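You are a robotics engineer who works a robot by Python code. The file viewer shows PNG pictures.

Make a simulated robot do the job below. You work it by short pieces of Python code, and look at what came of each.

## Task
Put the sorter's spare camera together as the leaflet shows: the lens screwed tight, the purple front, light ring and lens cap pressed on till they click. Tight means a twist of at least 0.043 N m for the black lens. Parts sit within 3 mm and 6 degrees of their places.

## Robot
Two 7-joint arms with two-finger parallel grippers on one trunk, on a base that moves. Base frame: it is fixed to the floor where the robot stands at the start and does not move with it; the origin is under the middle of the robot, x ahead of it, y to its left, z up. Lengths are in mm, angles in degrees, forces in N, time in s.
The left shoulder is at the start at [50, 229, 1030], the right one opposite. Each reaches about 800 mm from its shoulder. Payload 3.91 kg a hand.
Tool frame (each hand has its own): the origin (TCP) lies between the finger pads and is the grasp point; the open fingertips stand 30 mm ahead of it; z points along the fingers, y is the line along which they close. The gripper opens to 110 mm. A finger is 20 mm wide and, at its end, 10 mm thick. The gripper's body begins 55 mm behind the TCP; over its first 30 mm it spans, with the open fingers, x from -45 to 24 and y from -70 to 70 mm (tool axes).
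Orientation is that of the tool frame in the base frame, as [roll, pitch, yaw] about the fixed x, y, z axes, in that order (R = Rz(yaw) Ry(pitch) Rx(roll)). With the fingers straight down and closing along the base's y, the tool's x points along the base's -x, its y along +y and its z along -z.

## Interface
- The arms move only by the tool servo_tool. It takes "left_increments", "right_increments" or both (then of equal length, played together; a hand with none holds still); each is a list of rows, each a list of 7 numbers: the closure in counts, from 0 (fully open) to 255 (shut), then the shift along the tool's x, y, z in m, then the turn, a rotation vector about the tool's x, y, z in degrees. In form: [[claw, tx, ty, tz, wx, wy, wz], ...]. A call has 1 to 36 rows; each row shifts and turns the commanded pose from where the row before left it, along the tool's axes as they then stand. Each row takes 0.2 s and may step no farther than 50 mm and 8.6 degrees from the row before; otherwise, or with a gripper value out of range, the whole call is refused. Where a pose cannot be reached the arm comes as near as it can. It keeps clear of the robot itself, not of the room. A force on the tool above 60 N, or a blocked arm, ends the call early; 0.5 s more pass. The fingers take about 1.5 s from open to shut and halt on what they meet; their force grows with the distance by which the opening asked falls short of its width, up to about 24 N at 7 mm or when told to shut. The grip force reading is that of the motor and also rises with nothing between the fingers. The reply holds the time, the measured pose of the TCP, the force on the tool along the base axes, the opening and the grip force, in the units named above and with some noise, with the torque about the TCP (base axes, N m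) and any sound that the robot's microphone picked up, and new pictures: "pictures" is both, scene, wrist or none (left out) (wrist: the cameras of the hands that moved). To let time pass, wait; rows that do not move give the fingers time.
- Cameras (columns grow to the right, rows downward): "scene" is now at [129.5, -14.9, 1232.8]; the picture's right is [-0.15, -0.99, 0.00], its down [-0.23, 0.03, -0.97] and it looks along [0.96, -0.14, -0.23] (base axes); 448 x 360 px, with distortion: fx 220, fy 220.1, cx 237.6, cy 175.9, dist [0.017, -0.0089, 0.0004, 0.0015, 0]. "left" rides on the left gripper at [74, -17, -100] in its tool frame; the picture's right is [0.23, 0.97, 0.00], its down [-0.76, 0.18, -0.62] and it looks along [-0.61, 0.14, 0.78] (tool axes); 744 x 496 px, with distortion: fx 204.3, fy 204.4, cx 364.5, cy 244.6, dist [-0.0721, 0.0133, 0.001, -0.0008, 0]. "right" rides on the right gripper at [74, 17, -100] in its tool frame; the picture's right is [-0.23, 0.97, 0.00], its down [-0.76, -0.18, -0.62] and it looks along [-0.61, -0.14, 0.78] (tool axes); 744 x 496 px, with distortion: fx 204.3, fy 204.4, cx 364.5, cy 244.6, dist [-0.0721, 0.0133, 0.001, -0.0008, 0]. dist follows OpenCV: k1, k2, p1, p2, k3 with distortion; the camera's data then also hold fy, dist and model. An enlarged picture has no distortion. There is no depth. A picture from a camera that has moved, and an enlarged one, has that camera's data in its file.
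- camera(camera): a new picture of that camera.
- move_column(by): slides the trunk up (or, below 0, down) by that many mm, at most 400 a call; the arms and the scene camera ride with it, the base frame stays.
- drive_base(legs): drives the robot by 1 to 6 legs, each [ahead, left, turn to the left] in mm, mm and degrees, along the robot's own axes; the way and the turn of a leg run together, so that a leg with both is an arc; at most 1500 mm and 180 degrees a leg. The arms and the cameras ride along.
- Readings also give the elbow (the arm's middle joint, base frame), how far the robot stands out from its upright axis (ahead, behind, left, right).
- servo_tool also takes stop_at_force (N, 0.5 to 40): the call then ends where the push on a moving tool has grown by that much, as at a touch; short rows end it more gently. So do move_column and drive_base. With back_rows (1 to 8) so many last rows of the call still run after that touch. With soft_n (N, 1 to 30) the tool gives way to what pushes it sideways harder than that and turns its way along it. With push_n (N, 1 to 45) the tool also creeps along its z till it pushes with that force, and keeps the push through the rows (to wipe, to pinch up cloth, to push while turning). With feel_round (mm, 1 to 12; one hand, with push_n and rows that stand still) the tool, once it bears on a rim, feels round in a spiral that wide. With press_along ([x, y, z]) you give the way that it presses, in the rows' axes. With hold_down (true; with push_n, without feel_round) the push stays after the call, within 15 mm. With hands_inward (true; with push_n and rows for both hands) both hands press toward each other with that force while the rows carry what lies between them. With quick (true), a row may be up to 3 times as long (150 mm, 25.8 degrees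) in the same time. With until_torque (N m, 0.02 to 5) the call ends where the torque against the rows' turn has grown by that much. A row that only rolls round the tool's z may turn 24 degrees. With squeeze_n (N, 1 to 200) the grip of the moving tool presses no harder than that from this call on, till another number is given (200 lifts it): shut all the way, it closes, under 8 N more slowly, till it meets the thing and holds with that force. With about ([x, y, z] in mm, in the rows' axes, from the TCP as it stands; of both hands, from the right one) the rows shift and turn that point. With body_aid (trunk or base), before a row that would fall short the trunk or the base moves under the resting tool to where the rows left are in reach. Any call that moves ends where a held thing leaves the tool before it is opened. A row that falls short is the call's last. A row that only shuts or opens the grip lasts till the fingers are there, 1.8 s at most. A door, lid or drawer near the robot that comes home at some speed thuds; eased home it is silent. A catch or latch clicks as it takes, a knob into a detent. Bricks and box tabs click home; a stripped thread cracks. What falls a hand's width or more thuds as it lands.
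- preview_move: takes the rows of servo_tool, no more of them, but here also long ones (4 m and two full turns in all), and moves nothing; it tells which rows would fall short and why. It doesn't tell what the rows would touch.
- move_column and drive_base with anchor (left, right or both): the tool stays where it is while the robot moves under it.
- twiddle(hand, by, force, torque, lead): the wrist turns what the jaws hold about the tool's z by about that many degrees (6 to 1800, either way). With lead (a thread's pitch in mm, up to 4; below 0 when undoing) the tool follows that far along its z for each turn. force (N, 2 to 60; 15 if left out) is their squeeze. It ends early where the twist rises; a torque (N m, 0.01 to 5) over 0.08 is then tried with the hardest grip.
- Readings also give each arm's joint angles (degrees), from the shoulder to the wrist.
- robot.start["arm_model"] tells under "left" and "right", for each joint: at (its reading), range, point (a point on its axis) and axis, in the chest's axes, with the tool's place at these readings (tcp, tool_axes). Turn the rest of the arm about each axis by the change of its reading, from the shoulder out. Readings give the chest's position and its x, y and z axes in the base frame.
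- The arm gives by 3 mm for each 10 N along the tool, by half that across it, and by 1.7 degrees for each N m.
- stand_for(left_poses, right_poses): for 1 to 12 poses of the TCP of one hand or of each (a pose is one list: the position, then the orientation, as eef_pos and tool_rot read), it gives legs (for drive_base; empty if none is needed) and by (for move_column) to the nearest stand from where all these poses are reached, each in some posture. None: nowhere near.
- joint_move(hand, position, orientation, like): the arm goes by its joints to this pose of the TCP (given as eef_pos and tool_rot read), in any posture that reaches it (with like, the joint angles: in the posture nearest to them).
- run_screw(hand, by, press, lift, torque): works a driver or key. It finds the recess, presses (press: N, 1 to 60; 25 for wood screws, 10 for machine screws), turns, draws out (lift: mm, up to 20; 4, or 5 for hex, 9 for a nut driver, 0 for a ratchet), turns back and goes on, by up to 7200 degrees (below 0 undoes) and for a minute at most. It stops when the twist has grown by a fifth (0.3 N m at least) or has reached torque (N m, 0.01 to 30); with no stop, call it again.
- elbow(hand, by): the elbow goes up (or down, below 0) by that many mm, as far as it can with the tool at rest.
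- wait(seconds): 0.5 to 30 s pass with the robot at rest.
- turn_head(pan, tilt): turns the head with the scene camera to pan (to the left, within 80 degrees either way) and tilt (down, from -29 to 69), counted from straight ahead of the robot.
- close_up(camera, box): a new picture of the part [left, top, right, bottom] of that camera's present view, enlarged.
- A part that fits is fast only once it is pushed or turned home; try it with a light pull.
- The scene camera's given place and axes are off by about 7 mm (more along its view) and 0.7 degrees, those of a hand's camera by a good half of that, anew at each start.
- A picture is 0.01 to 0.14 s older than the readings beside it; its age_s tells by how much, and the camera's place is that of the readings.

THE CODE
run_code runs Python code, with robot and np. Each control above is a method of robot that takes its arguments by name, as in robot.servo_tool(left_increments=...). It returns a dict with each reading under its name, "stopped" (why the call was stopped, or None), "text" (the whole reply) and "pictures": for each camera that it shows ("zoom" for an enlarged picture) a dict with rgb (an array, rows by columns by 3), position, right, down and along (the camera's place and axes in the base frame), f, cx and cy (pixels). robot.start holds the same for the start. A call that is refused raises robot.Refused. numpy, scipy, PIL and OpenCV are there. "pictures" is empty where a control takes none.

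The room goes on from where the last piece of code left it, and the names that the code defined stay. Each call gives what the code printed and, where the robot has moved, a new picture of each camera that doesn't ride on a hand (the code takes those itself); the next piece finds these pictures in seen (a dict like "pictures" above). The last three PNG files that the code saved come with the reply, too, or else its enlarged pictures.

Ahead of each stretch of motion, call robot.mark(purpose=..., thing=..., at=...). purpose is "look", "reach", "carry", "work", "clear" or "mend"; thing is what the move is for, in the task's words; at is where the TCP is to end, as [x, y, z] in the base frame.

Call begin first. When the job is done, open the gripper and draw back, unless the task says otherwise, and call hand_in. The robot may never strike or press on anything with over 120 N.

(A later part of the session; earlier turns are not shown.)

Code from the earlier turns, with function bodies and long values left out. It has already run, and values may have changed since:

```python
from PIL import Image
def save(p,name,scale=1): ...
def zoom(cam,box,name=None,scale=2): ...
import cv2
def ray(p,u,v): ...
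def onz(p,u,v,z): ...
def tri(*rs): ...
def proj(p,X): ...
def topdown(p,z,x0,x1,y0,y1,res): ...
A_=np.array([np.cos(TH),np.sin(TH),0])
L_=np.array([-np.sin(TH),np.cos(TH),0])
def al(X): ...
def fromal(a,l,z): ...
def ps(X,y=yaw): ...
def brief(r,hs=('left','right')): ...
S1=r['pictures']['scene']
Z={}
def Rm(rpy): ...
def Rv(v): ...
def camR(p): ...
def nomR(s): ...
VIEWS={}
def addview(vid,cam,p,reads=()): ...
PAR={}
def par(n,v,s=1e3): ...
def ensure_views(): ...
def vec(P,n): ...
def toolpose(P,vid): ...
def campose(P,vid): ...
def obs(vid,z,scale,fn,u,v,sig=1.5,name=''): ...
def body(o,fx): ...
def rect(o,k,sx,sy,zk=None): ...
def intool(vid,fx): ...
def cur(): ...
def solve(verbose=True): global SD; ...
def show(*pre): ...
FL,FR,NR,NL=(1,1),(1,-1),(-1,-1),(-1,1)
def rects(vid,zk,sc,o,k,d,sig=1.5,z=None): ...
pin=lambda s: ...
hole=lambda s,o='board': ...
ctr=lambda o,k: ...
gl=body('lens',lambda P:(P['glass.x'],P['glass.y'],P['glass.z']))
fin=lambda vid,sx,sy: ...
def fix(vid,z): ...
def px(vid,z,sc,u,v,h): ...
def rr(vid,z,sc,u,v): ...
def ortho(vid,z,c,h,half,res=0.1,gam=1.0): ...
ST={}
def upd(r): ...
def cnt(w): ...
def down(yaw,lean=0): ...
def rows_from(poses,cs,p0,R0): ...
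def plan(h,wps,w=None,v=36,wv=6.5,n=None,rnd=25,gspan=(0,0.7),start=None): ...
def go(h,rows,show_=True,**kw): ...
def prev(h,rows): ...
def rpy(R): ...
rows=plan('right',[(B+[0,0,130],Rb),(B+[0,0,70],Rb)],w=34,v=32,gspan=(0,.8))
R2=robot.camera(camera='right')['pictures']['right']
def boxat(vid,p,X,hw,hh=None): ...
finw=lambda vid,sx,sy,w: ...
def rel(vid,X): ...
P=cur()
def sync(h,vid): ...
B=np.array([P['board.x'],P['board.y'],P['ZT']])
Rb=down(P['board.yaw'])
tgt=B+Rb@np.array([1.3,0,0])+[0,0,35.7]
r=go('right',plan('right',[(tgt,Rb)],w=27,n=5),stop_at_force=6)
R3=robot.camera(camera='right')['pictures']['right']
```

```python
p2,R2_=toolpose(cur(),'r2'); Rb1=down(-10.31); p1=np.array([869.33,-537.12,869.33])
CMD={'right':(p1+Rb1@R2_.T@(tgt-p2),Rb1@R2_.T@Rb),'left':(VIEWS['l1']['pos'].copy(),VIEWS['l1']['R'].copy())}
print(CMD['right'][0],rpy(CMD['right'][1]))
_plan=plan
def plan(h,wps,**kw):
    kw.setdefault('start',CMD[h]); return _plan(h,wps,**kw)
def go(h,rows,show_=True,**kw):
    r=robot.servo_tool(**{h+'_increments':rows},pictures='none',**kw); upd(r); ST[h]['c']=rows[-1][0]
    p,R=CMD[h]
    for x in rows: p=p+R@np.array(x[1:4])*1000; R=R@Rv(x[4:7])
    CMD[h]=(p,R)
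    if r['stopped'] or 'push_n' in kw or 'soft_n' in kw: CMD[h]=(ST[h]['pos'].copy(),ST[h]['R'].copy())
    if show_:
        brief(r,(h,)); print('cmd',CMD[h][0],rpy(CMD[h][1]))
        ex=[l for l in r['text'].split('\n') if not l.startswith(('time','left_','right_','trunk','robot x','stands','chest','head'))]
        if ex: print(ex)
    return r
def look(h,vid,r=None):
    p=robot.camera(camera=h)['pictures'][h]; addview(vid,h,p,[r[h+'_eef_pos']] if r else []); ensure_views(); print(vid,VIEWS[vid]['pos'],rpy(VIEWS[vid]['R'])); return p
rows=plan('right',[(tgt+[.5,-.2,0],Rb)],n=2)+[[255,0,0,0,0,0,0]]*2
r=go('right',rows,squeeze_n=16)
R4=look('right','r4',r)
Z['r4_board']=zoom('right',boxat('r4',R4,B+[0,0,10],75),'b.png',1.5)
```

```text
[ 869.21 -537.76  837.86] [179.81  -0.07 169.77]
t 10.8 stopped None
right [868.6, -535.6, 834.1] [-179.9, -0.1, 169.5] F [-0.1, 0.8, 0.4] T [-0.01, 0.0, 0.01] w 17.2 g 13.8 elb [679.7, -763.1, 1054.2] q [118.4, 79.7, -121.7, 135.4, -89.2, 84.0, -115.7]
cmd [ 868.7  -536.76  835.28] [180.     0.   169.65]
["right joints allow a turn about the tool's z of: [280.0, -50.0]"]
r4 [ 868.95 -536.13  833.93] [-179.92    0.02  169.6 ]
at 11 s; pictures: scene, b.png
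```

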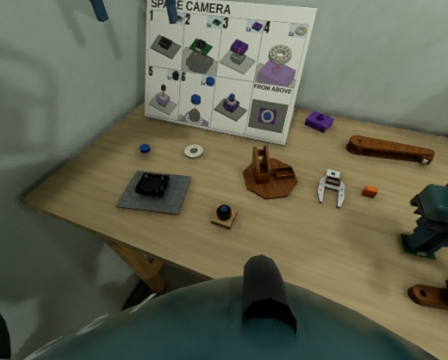

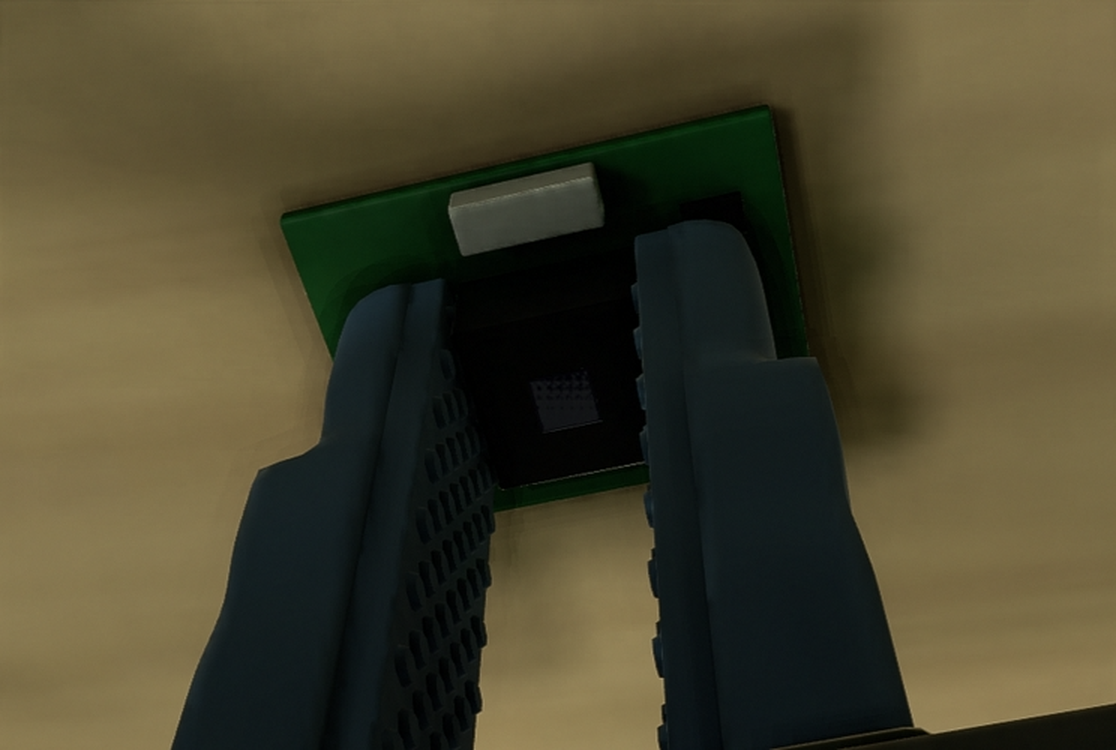

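```python
P=cur(); C=np.array([P['base.x'],P['base.y'],P['ZT']]); Rc=down(P['base.yaw'])
off=rel('r4',B); print('board in hand',off)
hov=C+[0,0,46]-Rc@off
robot.mark(purpose='carry',thing='camera board',at=list(map(float,C+[0,0,62])))
rows=plan('right',[(CMD['right'][0]+[0,0,75],None),(hov+[-8,-40,32],Rc),(hov,Rc)],v=34,rnd=30); print(len(rows))
rows+=[[255,0,0,0,0,0,0]]*2
r=go('right',rows)
R5=look('right','r5',r); save(R5,'a.png',1.5)
Z['r5']=zoom('right',boxat('r5',R5,C+[0,0,42],75),'b.png',1.5)
Z['s5']=zoom('scene',[124,156,180,201],'c.png',2.4)
```

```text
board in hand [-0.63 -0.51 34.35]
20
t 16.2 stopped None
right [949.2, -29.3, 879.8] [179.9, 0.0, 176.4] F [0.3, 0.2, 0.0] T [-0.01, 0.0, -0.03] w 17.2 g 13.7 elb [885.3, -320.1, 1081.5] q [101.5, -23.6, -96.0, 58.7, -75.4, 86.5, -95.4]
cmd [949.27 -30.14 879.93] [180.    0.  176.6]
["right joints allow a turn about the tool's z of: [260.0, -70.0]"]
r5 [949.32 -29.26 879.63] [179.84  -0.07 176.31]
at 16 s; pictures: scene, a.png, b.png, c.png
```

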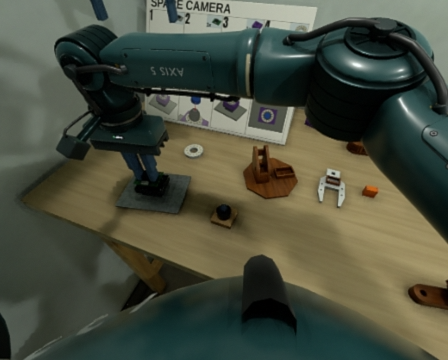

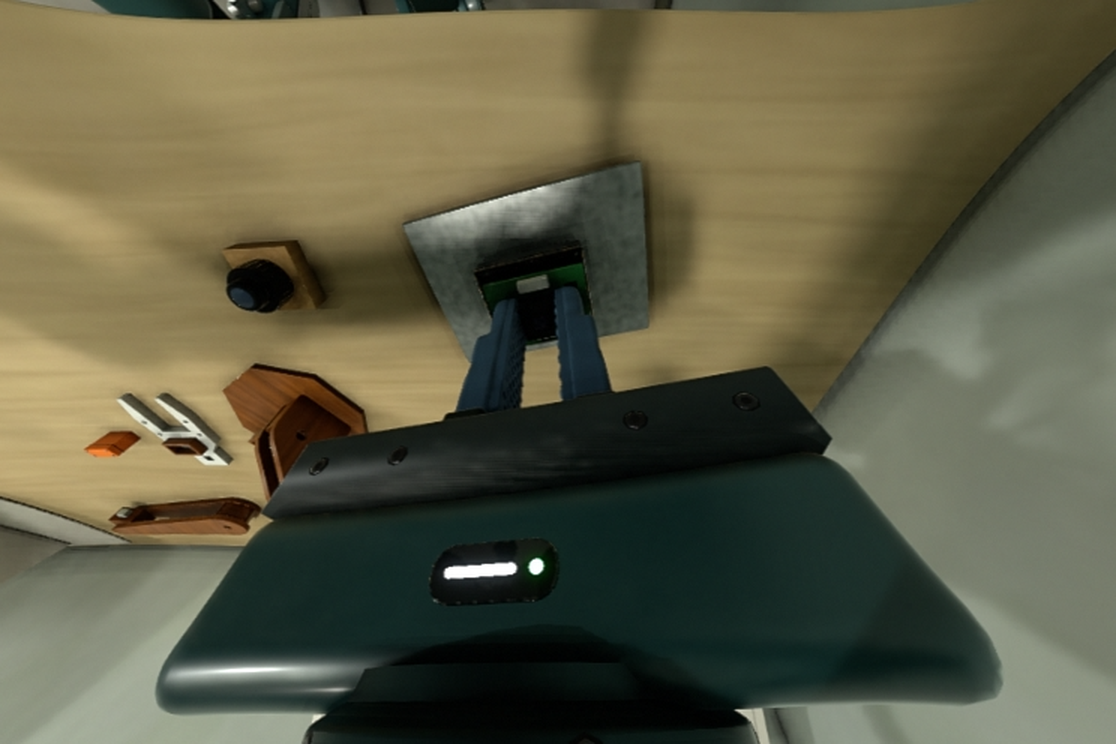

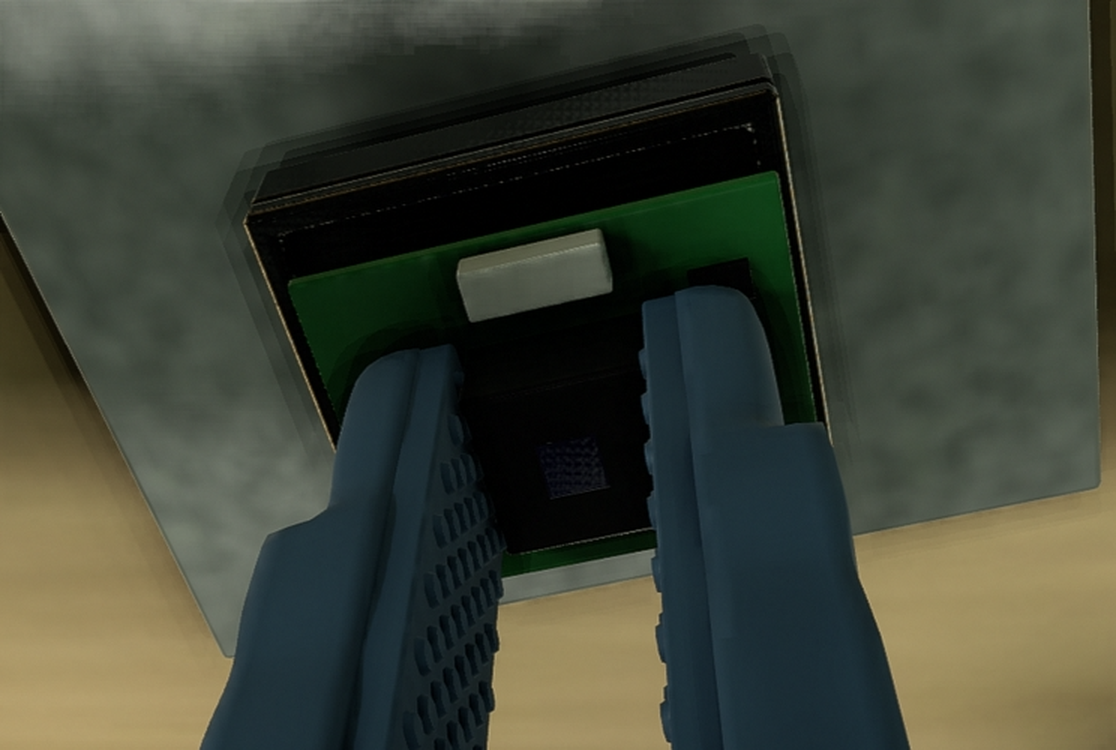

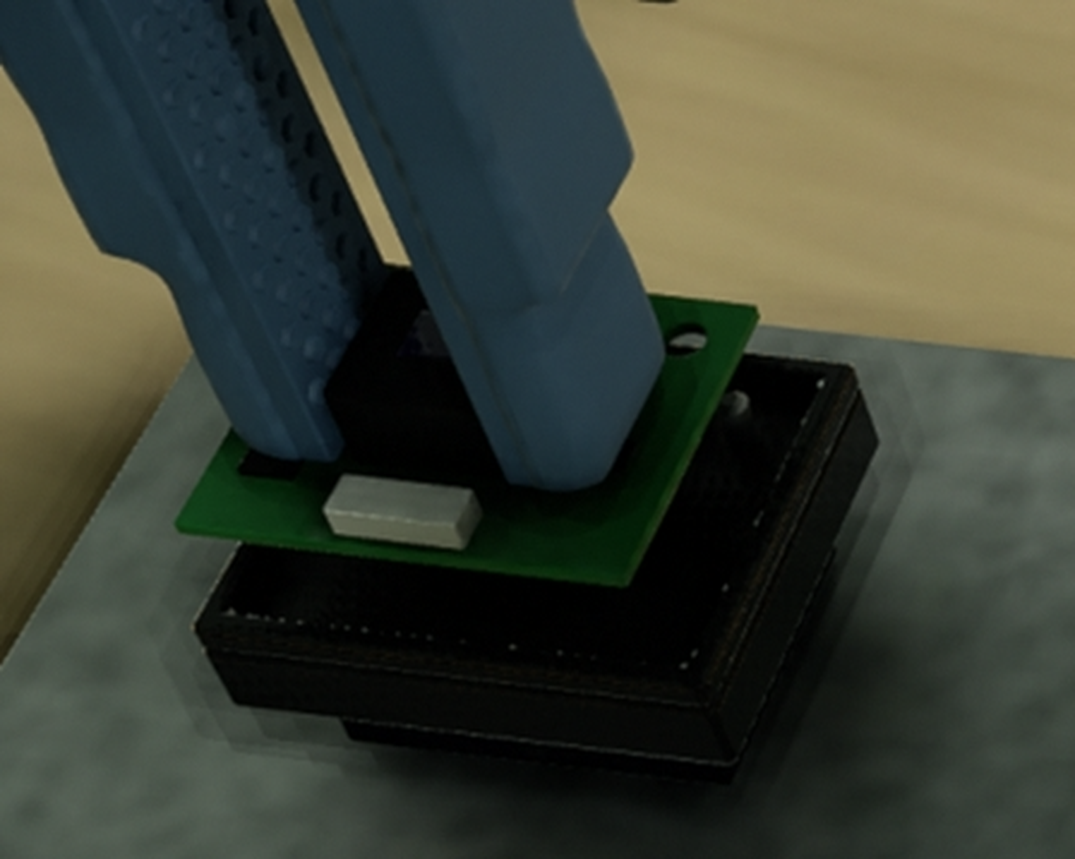

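```python
Z['r5b']=zoom('right',[255,100,450,230],'a.png',1.5)
Z['r5c']=zoom('right',[130,145,235,215],'b.png',1.5)
print(Z['s5']['position'],Z['s5']['along'],S1['position'])
```

```text
[ 675.  -226.6 1174.3] [ 0.67  0.05 -0.74] [ 675.  -226.6 1175.1]
at 16 s; pictures: a.png, b.png
```

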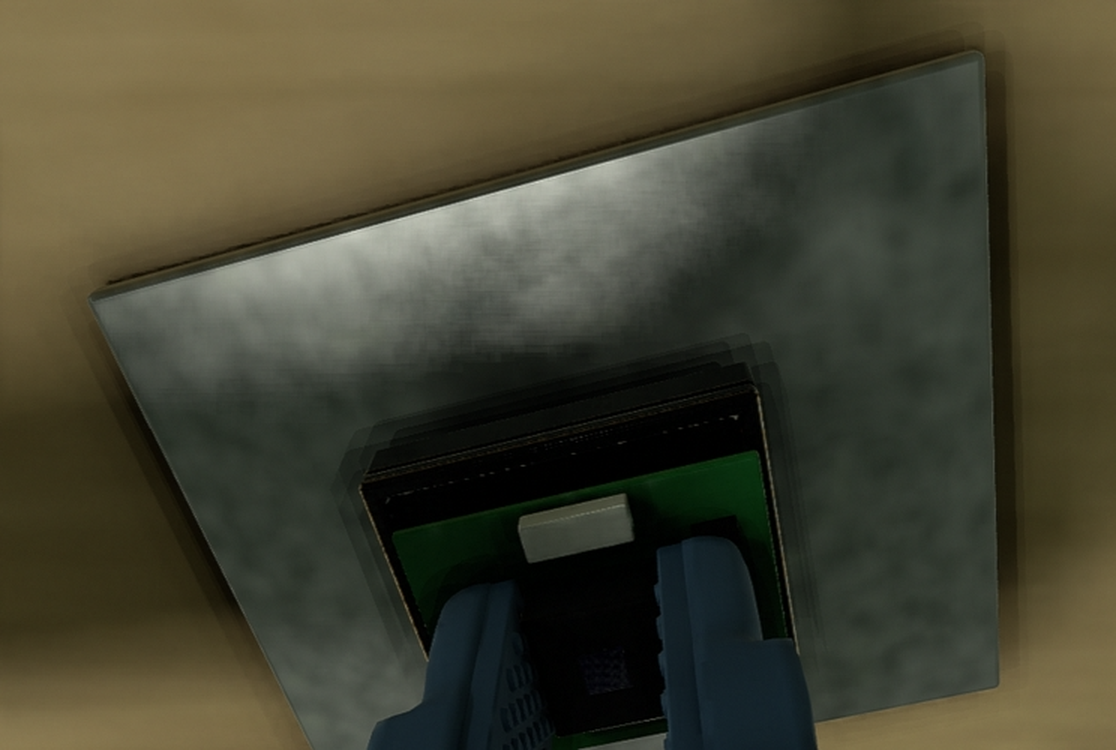

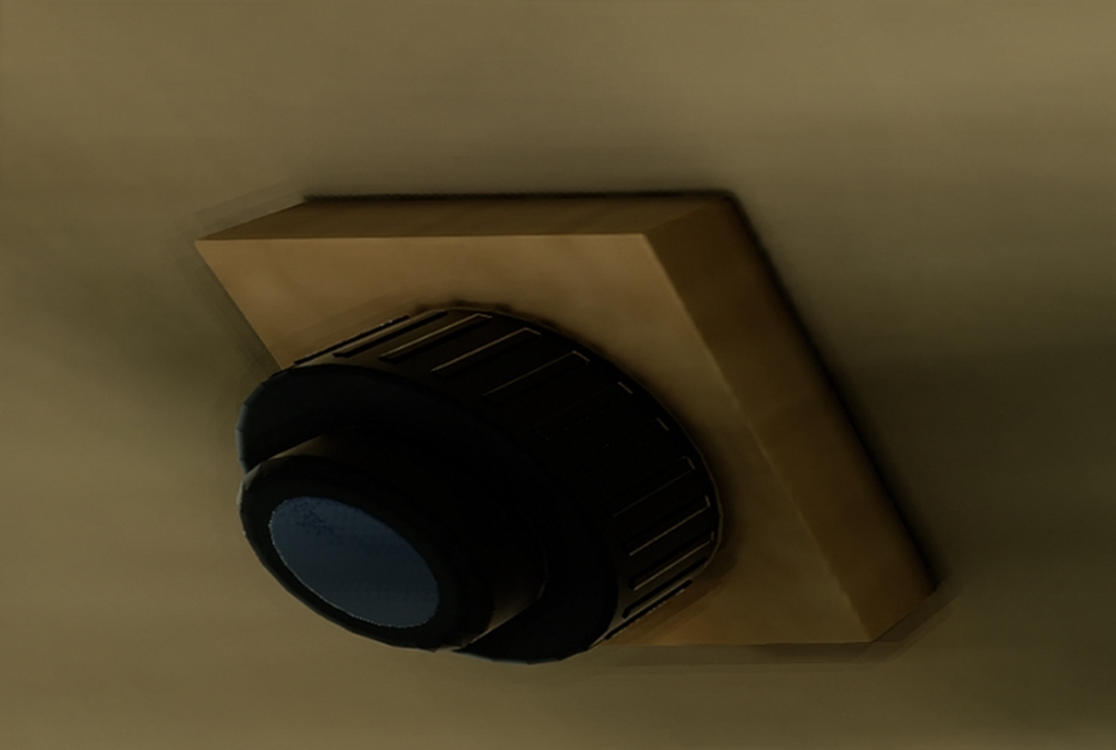

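```python
addview('s5','scene',Z['s5']); ensure_views()
def held(o,vid,fx):
    def fn(P):
        pos,R=toolpose(P,vid); return pos+R@(vec(P,o+'.t')+Rv(vec(P,o+'.r'))@HR[o]@np.array(fx(P),float))
    return fn
HR={}
def newheld(o,t,R,st=2,sr=1.0):
    HR[o]=R
    for i in range(3): par(f'{o}.t{i}',t[i],st); par(f'{o}.r{i}',0,sr)
def heldpose(o,vid):
    P=cur(); pos,R=toolpose(P,vid); return pos+R@vec(P,o+'.t'), R@Rv(vec(P,o+'.r'))@HR[o]
def hrects(vid,zk,sc,o,tv,k,d,sig=2,z=None):
    for c,(u,v) in d.items(): obs(vid,Z[zk],sc,held(o,tv,lambda P,c=c:(c[0]*P[k+'.dx']/2,c[1]*P[k+'.dy']/2,P[k+'.z'] if z is None else z)),u,v,sig,f'h{k}{c}')
newheld('hb',off,np.diag([-1.,1,-1]),st=1.0,sr=0.6)
par('rim.dx',39.5);par('rim.dy',49.5);par('rim.z',33.5)
rects('r5','r5b',1.5,'base','plate',{NR:(88,299),NL:(984,55),FL:(998,686)},3)
rects('r5','r5',1.5,'base','plate',{FR:(224,657),FL:(1100,487)},3)
rects('r5','r5',1.5,'base','tray',{NL:(777,91),NR:(245,222)},3)
rects('r5','r5',1.5,'base','rim',{NL:(753,126),NR:(281,237)},3)
rects('s5','s5',2.4,'base','rim',{NL:(229,612),NR:(685,667),FR:(823,381)},4)
rects('s5','s5',2.4,'base','tray',{NL:(193,628),FR:(852,365)},4)
rects('s1','s_base',2,'base','rim',{NL:(244,318),NR:(520,347),FR:(596,180)},3)
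rects('r1','r_base',1.5,'base','rim',{NL:(831,269),NR:(552,329),FR:(443,562)},3)
obs('s5',Z['s5'],2.4,pin(-1),734,402,3,'pin')
rects('r5','r5c',1.5,'lens','hold',{NR:(194,241),NL:(643,234),FL:(870,641)},3)
obs('r5',Z['r5c'],1.5,gl,353,561,4,'glass')
hrects('r5','r5',1.5,'hb','r5','pcb',{NR:(288,284),NL:(778,175)})
hrects('r5','r5',1.5,'hb','r5','blk',{FR:(507,554)},3)
hrects('s5','s5',2.4,'hb','r5','pcb',{NL:(174,523),NR:(626,577),FR:(757,306)})
obs('s5',Z['s5'],2.4,held('hb','r5',lambda P:(P['hole.x'],-P['hole.y'],P['pcb.z'])),685,339,3,'hole')
solve(); show('scene','right','ZT','base','tray','rim','pin','pcb','hole','hb','r5','s5','lens')
def inbase(X,R=None):
    P=cur(); Rz=Rv([0,0,P['base.yaw']]); d=Rz.T@(X-np.array([P['base.x'],P['base.y'],P['ZT']]))
    return d if R is None else (d,rpy(Rz.T@R))
print(inbase(*heldpose('hb','r5')))
def overlay(vid,zk,sc,polys,name,gam=0.6):
    q=fix(vid,Z[zk]); im=(255*(Z[zk]['rgb']/255.)**gam).astype(np.uint8); im=cv2.resize(im,None,fx=sc,fy=sc,interpolation=cv2.INTER_CUBIC)
    for pts,col in polys:
        uv=((proj(q,np.array(pts))+.5)*sc-.5)
        if len(uv)==1: cv2.drawMarker(im,tuple(np.round(uv[0]).astype(int).tolist()),col,cv2.MARKER_CROSS,10,1)
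        else: cv2.polylines(im,[np.round(uv*16).astype(np.int32)],True,col,1,cv2.LINE_AA,4)
    Image.fromarray(im).save(name)
P=cur()
def rpoly(o,k,z=None): return [rect(o,k,*c,zk=z)(cur()) for c in (FL,FR,NR,NL)]
def hpoly(o,vid,k,z=None):
    P=cur(); p,R=heldpose(o,vid); return [p+R@np.array([c[0]*P[k+'.dx']/2,c[1]*P[k+'.dy']/2,P[k+'.z'] if z is None else z]) for c in (FL,FR,NR,NL)]
pl=[(rpoly('base','tray'),(255,0,0)),(rpoly('base','rim'),(255,255,0)),(hpoly('hb','r5','pcb'),(0,255,255)),(rpoly('base','plate'),(255,0,0)),([pin(-1)(P)],(255,0,255))]
overlay('r5','r5',1.5,pl,'a.png'); overlay('s5','s5',2.4,pl,'b.png')
```

```text
rms 0.6773216638117595 []
scene.t0=-0.97(0.74)  scene.r0=-0.34(0.07)  scene.t1=-2.25(0.68)  scene.r1=0.38(0.08)  scene.t2=-3.97(0.72)  scene.r2=-0.13(0.06)
right.t0=1.79(0.23)  right.r0=-0.35(0.09)  right.t1=4.35(0.33)  right.r1=0.54(0.07)  right.t2=-0.90(0.51)  right.r2=0.18(0.06)
ZT=799.55(0.64)
base.x=950.61(0.47)  base.y=-30.88(0.34)  base.yaw=-3.51(0.10)
tray.dx=44.82(0.25)  tray.dy=55.30(0.27)  tray.z=33.75(0.45)
rim.dx=39.93(0.32)  rim.dy=50.16(0.31)  rim.z=33.79(0.45)
pin.x=13.04(0.13)  pin.y=18.05(0.12)  pin.z=36.40(0.42)
pcb.dx=37.75(0.13)  pcb.dy=47.83(0.12)  pcb.z=1.61(0.19)
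hole.x=12.98(0.10)  hole.y=18.05(0.09)
hb.t0=-0.75(0.32)  hb.r0=-0.31(0.44)  hb.t1=0.16(0.19)  hb.r1=-0.24(0.44)  hb.t2=34.16(0.59)  hb.r2=0.00(0.28)
r5.t0=-0.25(0.37)  r5.r0=-0.01(0.04)  r5.t1=0.19(0.33)  r5.r1=0.01(0.04)  r5.t2=0.10(0.33)  r5.r2=0.02(0.04)
s5.t0=-0.01(0.43)  s5.r0=0.00(0.04)  s5.t1=0.00(0.42)  s5.r1=0.00(0.04)  s5.t2=-0.01(0.45)  s5.r2=-0.00(0.04)
lens.x=898.64(0.41)  lens.y=-184.81(0.30)  lens.yaw=-15.84(0.14)
(array([-0.96,  1.96, 46.02]), array([ 0.46, -0.16, -0.17]))
at 16 s; pictures: a.png, b.png
```

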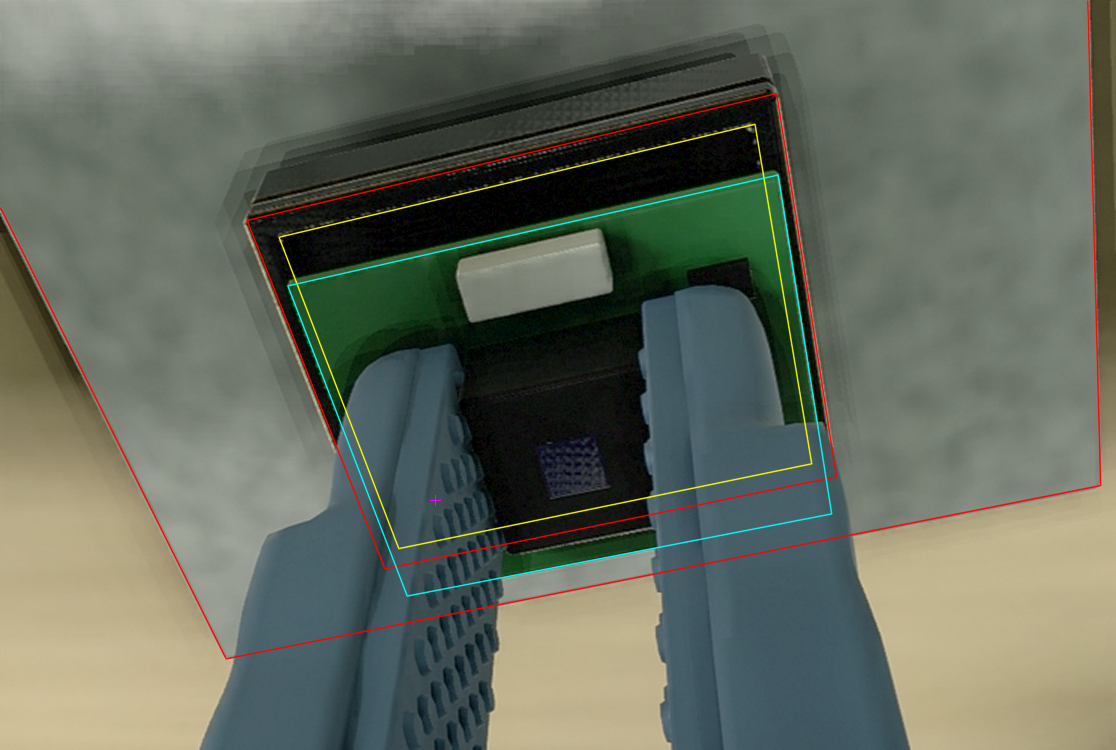

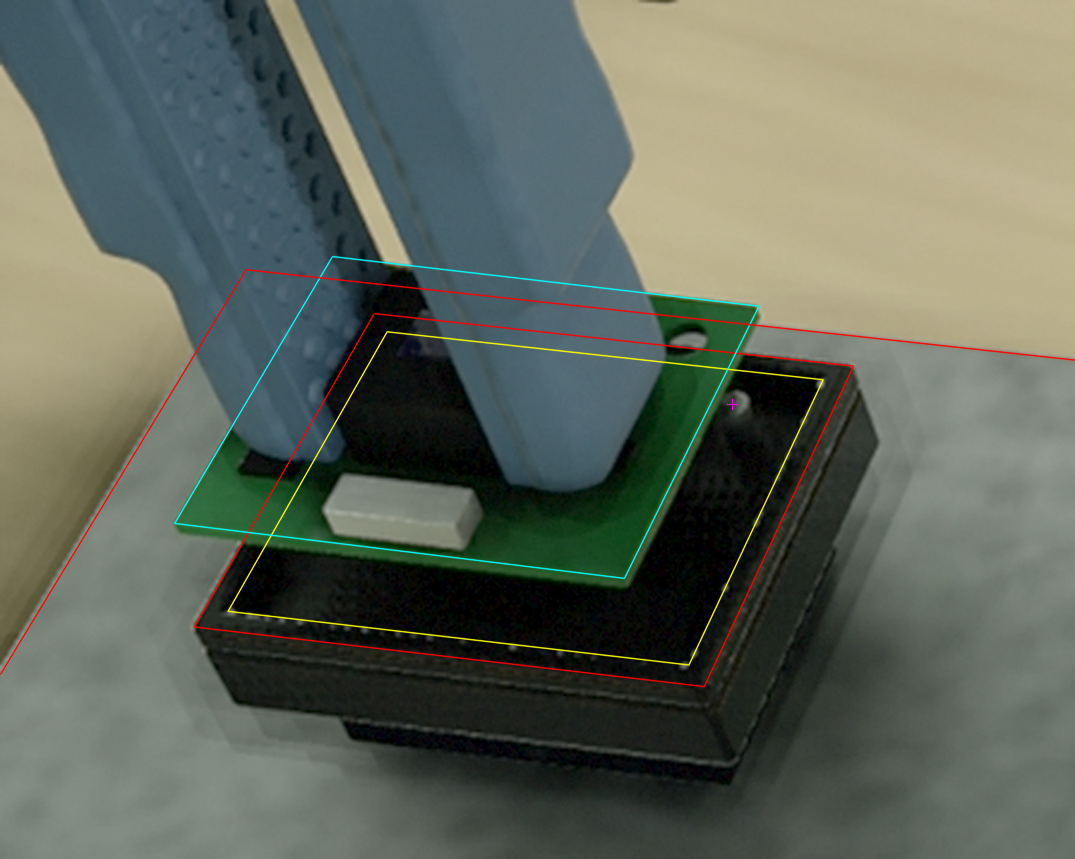

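```python
def nudge(h,d,rot=(0,0,0),n=3,hold=1,**kw):
    p,R=CMD[h]; Rz=Rv([0,0,PAR['base.yaw'][0]])
    rows=plan(h,[(p+Rz@np.array(d,float),Rv(Rz@np.array(rot,float))@R)],n=n)
    rows+=[[ST[h]['c'],0,0,0,0,0,0]]*hold
    return go(h,rows,**kw)
r=nudge('right',[0.9,-1.6,-7.5],n=3,hold=2)
R6=look('right','r6',r)
Z['r6']=zoom('right',boxat('r6',R6,C+[0,0,36],75),'a.png',1.5)
Z['s6']=zoom('scene',[124,156,180,201],'b.png',2.4); addview('s6','scene',Z['s6']); ensure_views()
```

```text
t 17.2 stopped None
right [950.3, -31.1, 873.5] [180.0, 0.0, 176.4] F [-0.6, 0.4, -0.5] T [0.03, -0.01, -0.02] w 17.2 g 13.5 elb [881.4, -325.9, 1075.0] q [100.9, -23.3, -96.6, 59.0, -75.8, 85.9, -95.4]
cmd [950.08 -31.79 872.43] [180.    0.  176.6]
["right joints allow a turn about the tool's z of: [260.0, -70.0]"]
r6 [950.31 -31.   873.14] [179.96  -0.01 176.25]
at 17 s; pictures: scene, a.png, b.png
```

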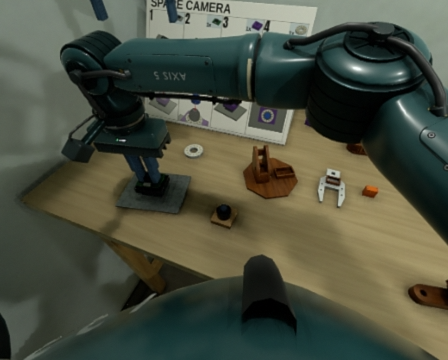

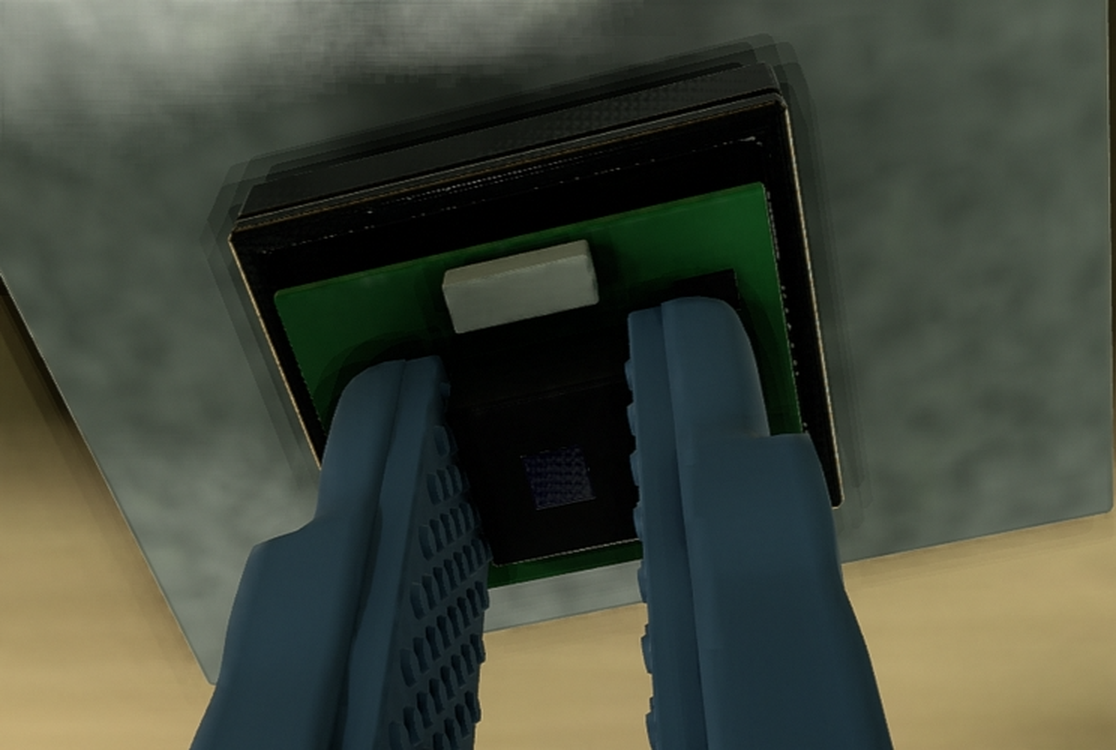

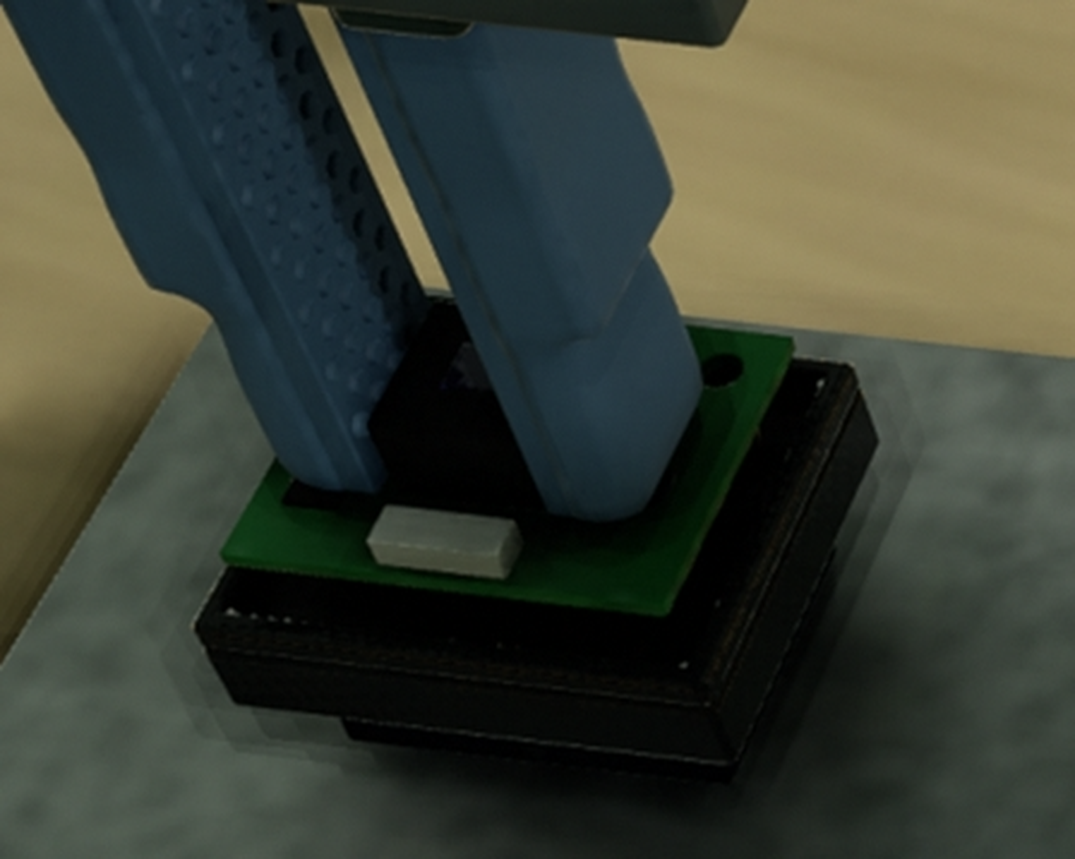

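```python
rects('r6','r6',1.5,'base','plate',{FR:(209,684),FL:(1113,511)},3)
rects('r6','r6',1.5,'base','tray',{NL:(785,102),NR:(228,238),FL:(845,504)},3)
rects('r6','r6',1.5,'base','rim',{NL:(760,138)},4)
hrects('r6','r6',1.5,'hb','r6','pcb',{NR:(274,296),NL:(764,186)})
hrects('s5','s6',2.4,'hb','r6','pcb',{NL:(219,554),NR:(666,606),FR:(793,337)})
obs('s5',Z['s6'],2.4,held('hb','r6',lambda P:(P['hole.x'],-P['hole.y'],P['pcb.z'])),721,370,3,'hole')
solve(); show('base','hb','r6'); print(inbase(*heldpose('hb','r6')))
```

```text
rms 0.6719357776235794 []
base.x=950.40(0.41)  base.y=-30.99(0.27)  base.yaw=-3.52(0.09)
hb.t0=-0.74(0.30)  hb.r0=-0.41(0.38)  hb.t1=0.21(0.17)  hb.r1=-0.28(0.38)  hb.t2=34.10(0.57)  hb.r2=-0.12(0.23)
r6.t0=0.17(0.30)  r6.r0=-0.00(0.04)  r6.t1=0.13(0.26)  r6.r1=0.00(0.04)  r6.t2=-0.06(0.29)  r6.r2=0.01(0.04)
(array([ 0.8 ,  0.34, 39.32]), array([ 0.45, -0.27, -0.1 ]))
at 17 s; pictures: none, as the robot has not moved
```

```python
def lower(h,lat,dz,step=1.0,first=1.5,**kw):
    p,R=CMD[h]; Rz=Rv([0,0,PAR['base.yaw'][0]]); p1=p+Rz@np.array([lat[0],lat[1],0.])
    n=int(np.ceil((dz-first)/step)); poses=[(p1-[0,0,first],R)]+[(p1-[0,0,first+(dz-first)*(i+1)/n],R) for i in range(n)]
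    return go(h,rows_from(poses,[ST[h]['c']]*len(poses),p,R),**kw)
r=lower('right',(-0.6,-0.3),15,step=1.2,stop_at_force=3)
R7=look('right','r7',r)
Z['r7']=zoom('right',boxat('r7',R7,C+[0,0,34],75),'a.png',1.5)
Z['s7']=zoom('scene',[124,156,180,201],'b.png',2.4)
print(inbase(*heldpose('hb','r7')))
```

```text
t 19.7 stopped stopped in row 10 (right hand): the force on the tool changed by as much as was asked; the commanded pose now lies on the row's line, as far along as the tool got
right [949.2, -31.3, 863.5] [180.0, 0.0, 176.4] F [0.7, -0.7, 0.3] T [-0.03, -0.05, 0.02] w 17.2 g 13.6 elb [884.3, -323.3, 1072.4] q [100.1, -23.3, -97.3, 59.6, -76.3, 85.1, -95.1]
cmd [949.2 -31.3 863.5] [180.    0.  176.4]
["right joints allow a turn about the tool's z of: [260.0, -70.0]", "stopped in row 10 (right hand): the force on the tool changed by as much as was asked; the commanded pose now lies on the row's line, as far along as the tool got"]
r7 [949.44 -30.96 863.99] [179.96   0.07 176.33]
(array([-0.18,  0.2 , 30.24]), array([ 0.45, -0.35, -0.03]))
at 20 s; pictures: scene, a.png, b.png
```

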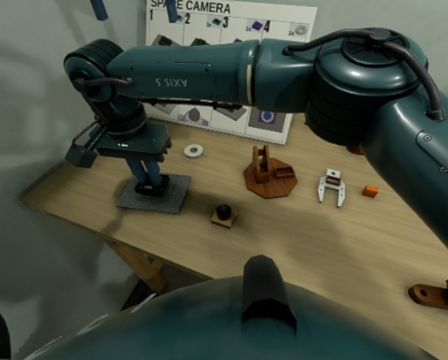

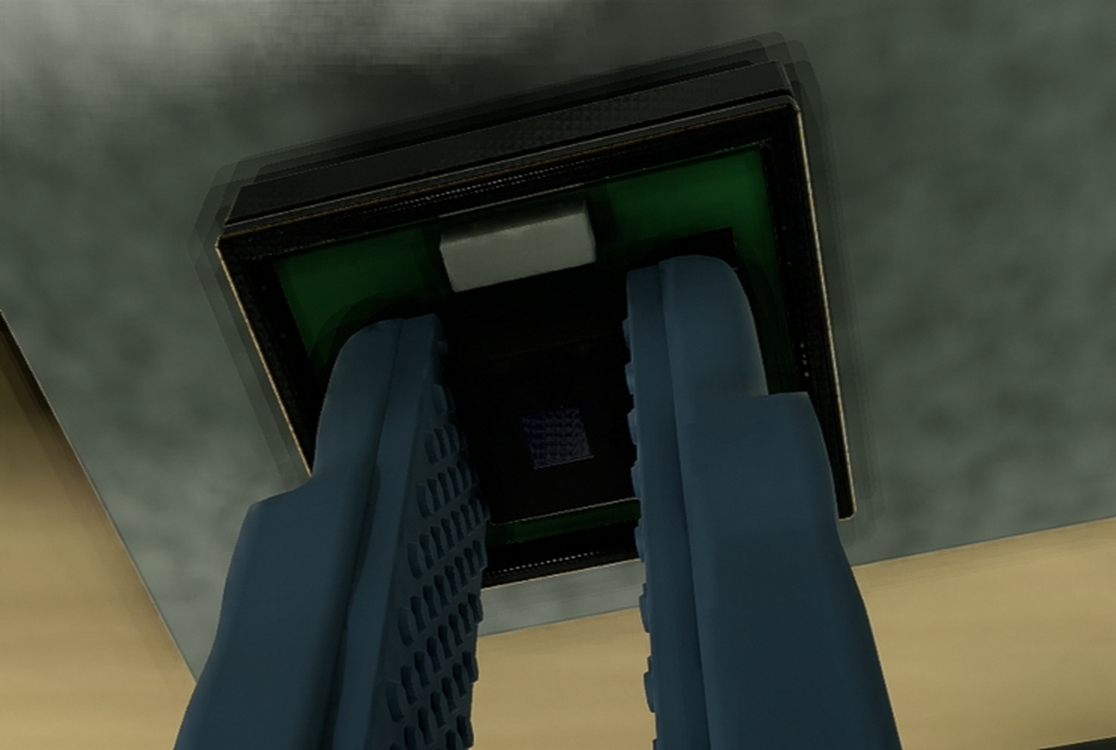

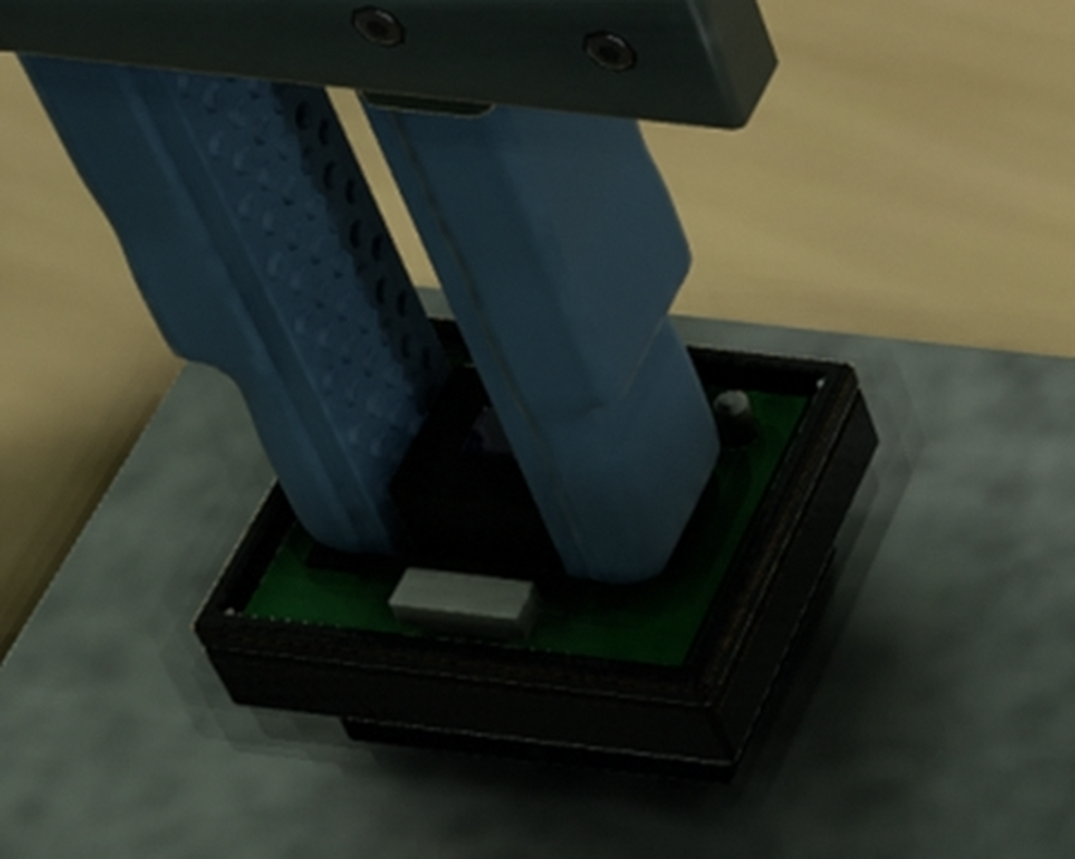

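```python
robot.mark(purpose='work',thing='camera board',at=list(map(float,CMD['right'][0]-[0,0,1])))
r=nudge('right',[0,0,-1.6],n=2,hold=2)
```

```text
t 20.5 stopped None
right [949.2, -31.3, 863.5] [180.0, 0.0, 176.4] F [0.3, -0.1, 4.3] T [-0.07, 0.02, 0.01] w 17.2 g 13.7 elb [884.5, -323.4, 1075.4] q [100.0, -23.4, -97.3, 59.5, -76.3, 85.2, -95.1]
cmd [949.2 -31.3 861.9] [180.    0.  176.4]
["right joints allow a turn about the tool's z of: [260.0, -70.0]"]
at 21 s; pictures: scene
```

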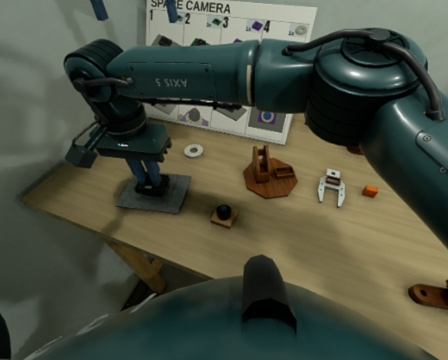

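```python
P=cur(); U=np.array([P['purple.x'],P['purple.y'],P['ZT']]); print(U,P['purple.yaw'])
def boxpts(x,y,z,n=9): return np.array(np.meshgrid(np.linspace(*x,n),np.linspace(*y,2*n),np.linspace(*z,4))).reshape(3,-1).T
def hand_spheres(s=1):
    pts=np.vstack([boxpts((-45,24),(-70,70),(-85,-55)),boxpts((-45,30),(-70,70),(-110,-85))]); rad=np.zeros(len(pts))
    return np.vstack([pts,[[0,0,-125],[0,0,-155],[0,0,-190],[82,17*s,-113]]]),np.r_[rad,48,50,58,30]
a0=fromal(1173,2,800); a1=fromal(1317,8,1065); e1=(a1-a0)/np.linalg.norm(a1-a0); Ls=np.linalg.norm(a1-a0); e2=fromal(1154,428,800)-a0; e2-=e1*(e2@e1); Ws=np.linalg.norm(e2); e2/=Ws
def clear(p,R,s=1):
    pts,rad=hand_spheres(s); W=p+pts@R.T; d=W-a0
    cl=a0+np.clip(d@e1,0,Ls)[:,None]*e1+np.clip(d@e2,0,Ws)[:,None]*e2
    return round(float((np.linalg.norm(W-cl,axis=1)-rad).min()),0), round(float((1363-W@A_-rad).min()),0), round(float((483-W@L_-rad).min()),0)
def grasp_boss(psi,th,xo=3.0,gap=1.5):
    R=down(psi,th); t=np.radians(th)
    # boss axis crosses the fingertip edge at tool x=xo; lowest corner is gap over the lid top
    h=P['lid.z']+gap+(10-xo)*np.sin(t)
    return U+[0,0,h]-R@np.array([xo,0,30]),R
sh=np.array([610,-462,1030.])
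for th in (14,18,22,26):
    print(th,[(psi,clear(*grasp_boss(psi,th))[:2],int(np.linalg.norm(grasp_boss(psi,th)[0]-190*down(psi,th)[:,2]-sh))) for psi in (-10,0,10,20,30)])
```

```text
[1229.38 -420.68  799.66] -37.3423260131614
14 [(-10, (9.0, 33.0), 572), (0, (13.0, 21.0), 570), (10, (12.0, 12.0), 570), (20, (12.0, 3.0), 572), (30, (15.0, -3.0), 576)]
18 [(-10, (9.0, 39.0), 557), (0, (12.0, 28.0), 555), (10, (12.0, 18.0), 556), (20, (15.0, 9.0), 558), (30, (18.0, 2.0), 563)]
22 [(-10, (9.0, 46.0), 543), (0, (11.0, 34.0), 541), (10, (15.0, 24.0), 541), (20, (18.0, 14.0), 544), (30, (22.0, 7.0), 550)]
26 [(-10, (9.0, 53.0), 530), (0, (13.0, 41.0), 527), (10, (17.0, 30.0), 527), (20, (21.0, 20.0), 531), (30, (24.0, 11.0), 538)]
at 21 s; pictures: none, as the robot has not moved
```

```python
gp,Rg=grasp_boss(10,22,xo=5.5,gap=1.3); hovp=gp-Rg[:,2]*38
p,R=CMD['right']
robot.mark(purpose='clear',thing='camera board',at=list(map(float,p+[0,0,40])))
c=cnt(24)
r=go('right',[[c,0,0,-0.0012,0,0,0],[c,0,0,0,0,0,0],[c,0,0,0,0,0,0]])
p,R=CMD['right']
wps=[(p+[0,0,62],None),(np.array([960,-190,945.]),down(3,6)),(hovp-Rg[:,2]*70+[-30,-10,0],Rg),(hovp,Rg)]
rows=plan('right',wps,w=38,v=36,rnd=30,gspan=(.3,.8)); print(len(rows)); prev('right',rows)
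pp,RR=p,R; cl=[]
for x in rows: pp=pp+RR@np.array(x[1:4])*1000; RR=RR@Rv(x[4:7]); cl.append((np.round(pp).tolist(),clear(pp,RR)[:2]))
print(cl)
```

```text
t 21.8 stopped None
right [949.5, -31.3, 863.3] [180.0, 0.0, 176.4] F [0.5, -0.5, 0.4] T [-0.02, -0.02, 0.01] w 24.1 g 0.1 elb [884.5, -323.4, 1075.4] q [100.0, -23.3, -97.3, 59.3, -76.3, 85.2, -95.2]
cmd [949.2 -31.3 863.1] [180.    0.  176.4]
["right joints allow a turn about the tool's z of: [260.0, -70.0]"]
20
every row is in reach
[([949.0, -31.0, 873.0], (223.0, 382.0)), ([949.0, -31.0, 897.0], (235.0, 382.0)), ([950.0, -42.0, 924.0], (245.0, 379.0)), ([952.0, -74.0, 930.0], (240.0, 368.0)), ([955.0, -109.0, 935.0], (233.0, 356.0)), ([957.0, -145.0, 939.0], (227.0, 344.0)), ([960.0, -179.0, 944.0], (219.0, 331.0)), ([976.0, -210.0, 946.0], (202.0, 308.0)), ([997.0, -238.0, 947.0], (180.0, 281.0)), ([1019.0, -266.0, 948.0], (160.0, 253.0)), ([1041.0, -294.0, 949.0], (144.0, 226.0)), ([1063.0, -322.0, 950.0], (130.0, 198.0)), ([1085.0, -350.0, 950.0], (116.0, 171.0)), ([1106.0, -378.0, 951.0], (103.0, 143.0)), ([1128.0, -406.0, 952.0], (91.0, 116.0)), ([1150.0, -431.0, 951.0], (78.0, 89.0)), ([1173.0, -434.0, 931.0], (51.0, 67.0)), ([1193.0, -429.0, 908.0], (25.0, 49.0)), ([1205.0, -425.0, 894.0], (15.0, 38.0)), ([1209.0, -424.0, 889.0], (14.0, 34.0))]
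at 22 s; pictures: scene
```

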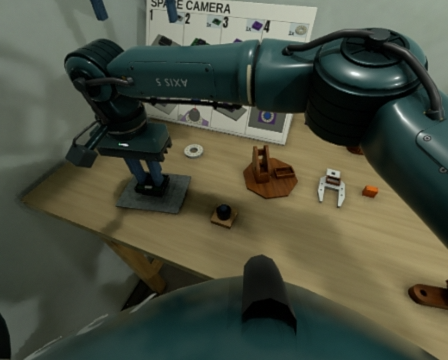

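```python
r=go('right',rows[:2]+rows[2:]+[[rows[-1][0],0,0,0,0,0,0]]) if robot.mark(purpose='reach',thing='purple front',at=list(map(float,gp))) or True else None
R8=look('right','r8',r); save(R8,'a.png',1.5)
Z['r8']=zoom('right',boxat('r8',R8,U+[0,0,20],75),'b.png',1.5)
Z['s8']=zoom('scene',[124,156,180,201],'c.png',2.4)
```

```text
t 26.3 stopped None
right [1208.2, -422.3, 886.0] [179.9, 22.0, -169.9] F [0.1, 0.1, 0.0] T [0.01, 0.01, -0.02] w 38.1 g 0.1 elb [887.4, -599.6, 1061.9] q [97.1, 29.5, -96.4, 67.1, -93.4, 70.2, -151.5]
cmd [1209.32 -424.22  888.6 ] [-180.   22. -170.]
["right joints allow a turn about the tool's z of: [320.0, -20.0]"]
r8 [1208.55 -423.38  886.66] [ 179.93   22.01 -169.88]
at 26 s; pictures: scene, a.png, b.png, c.png
```

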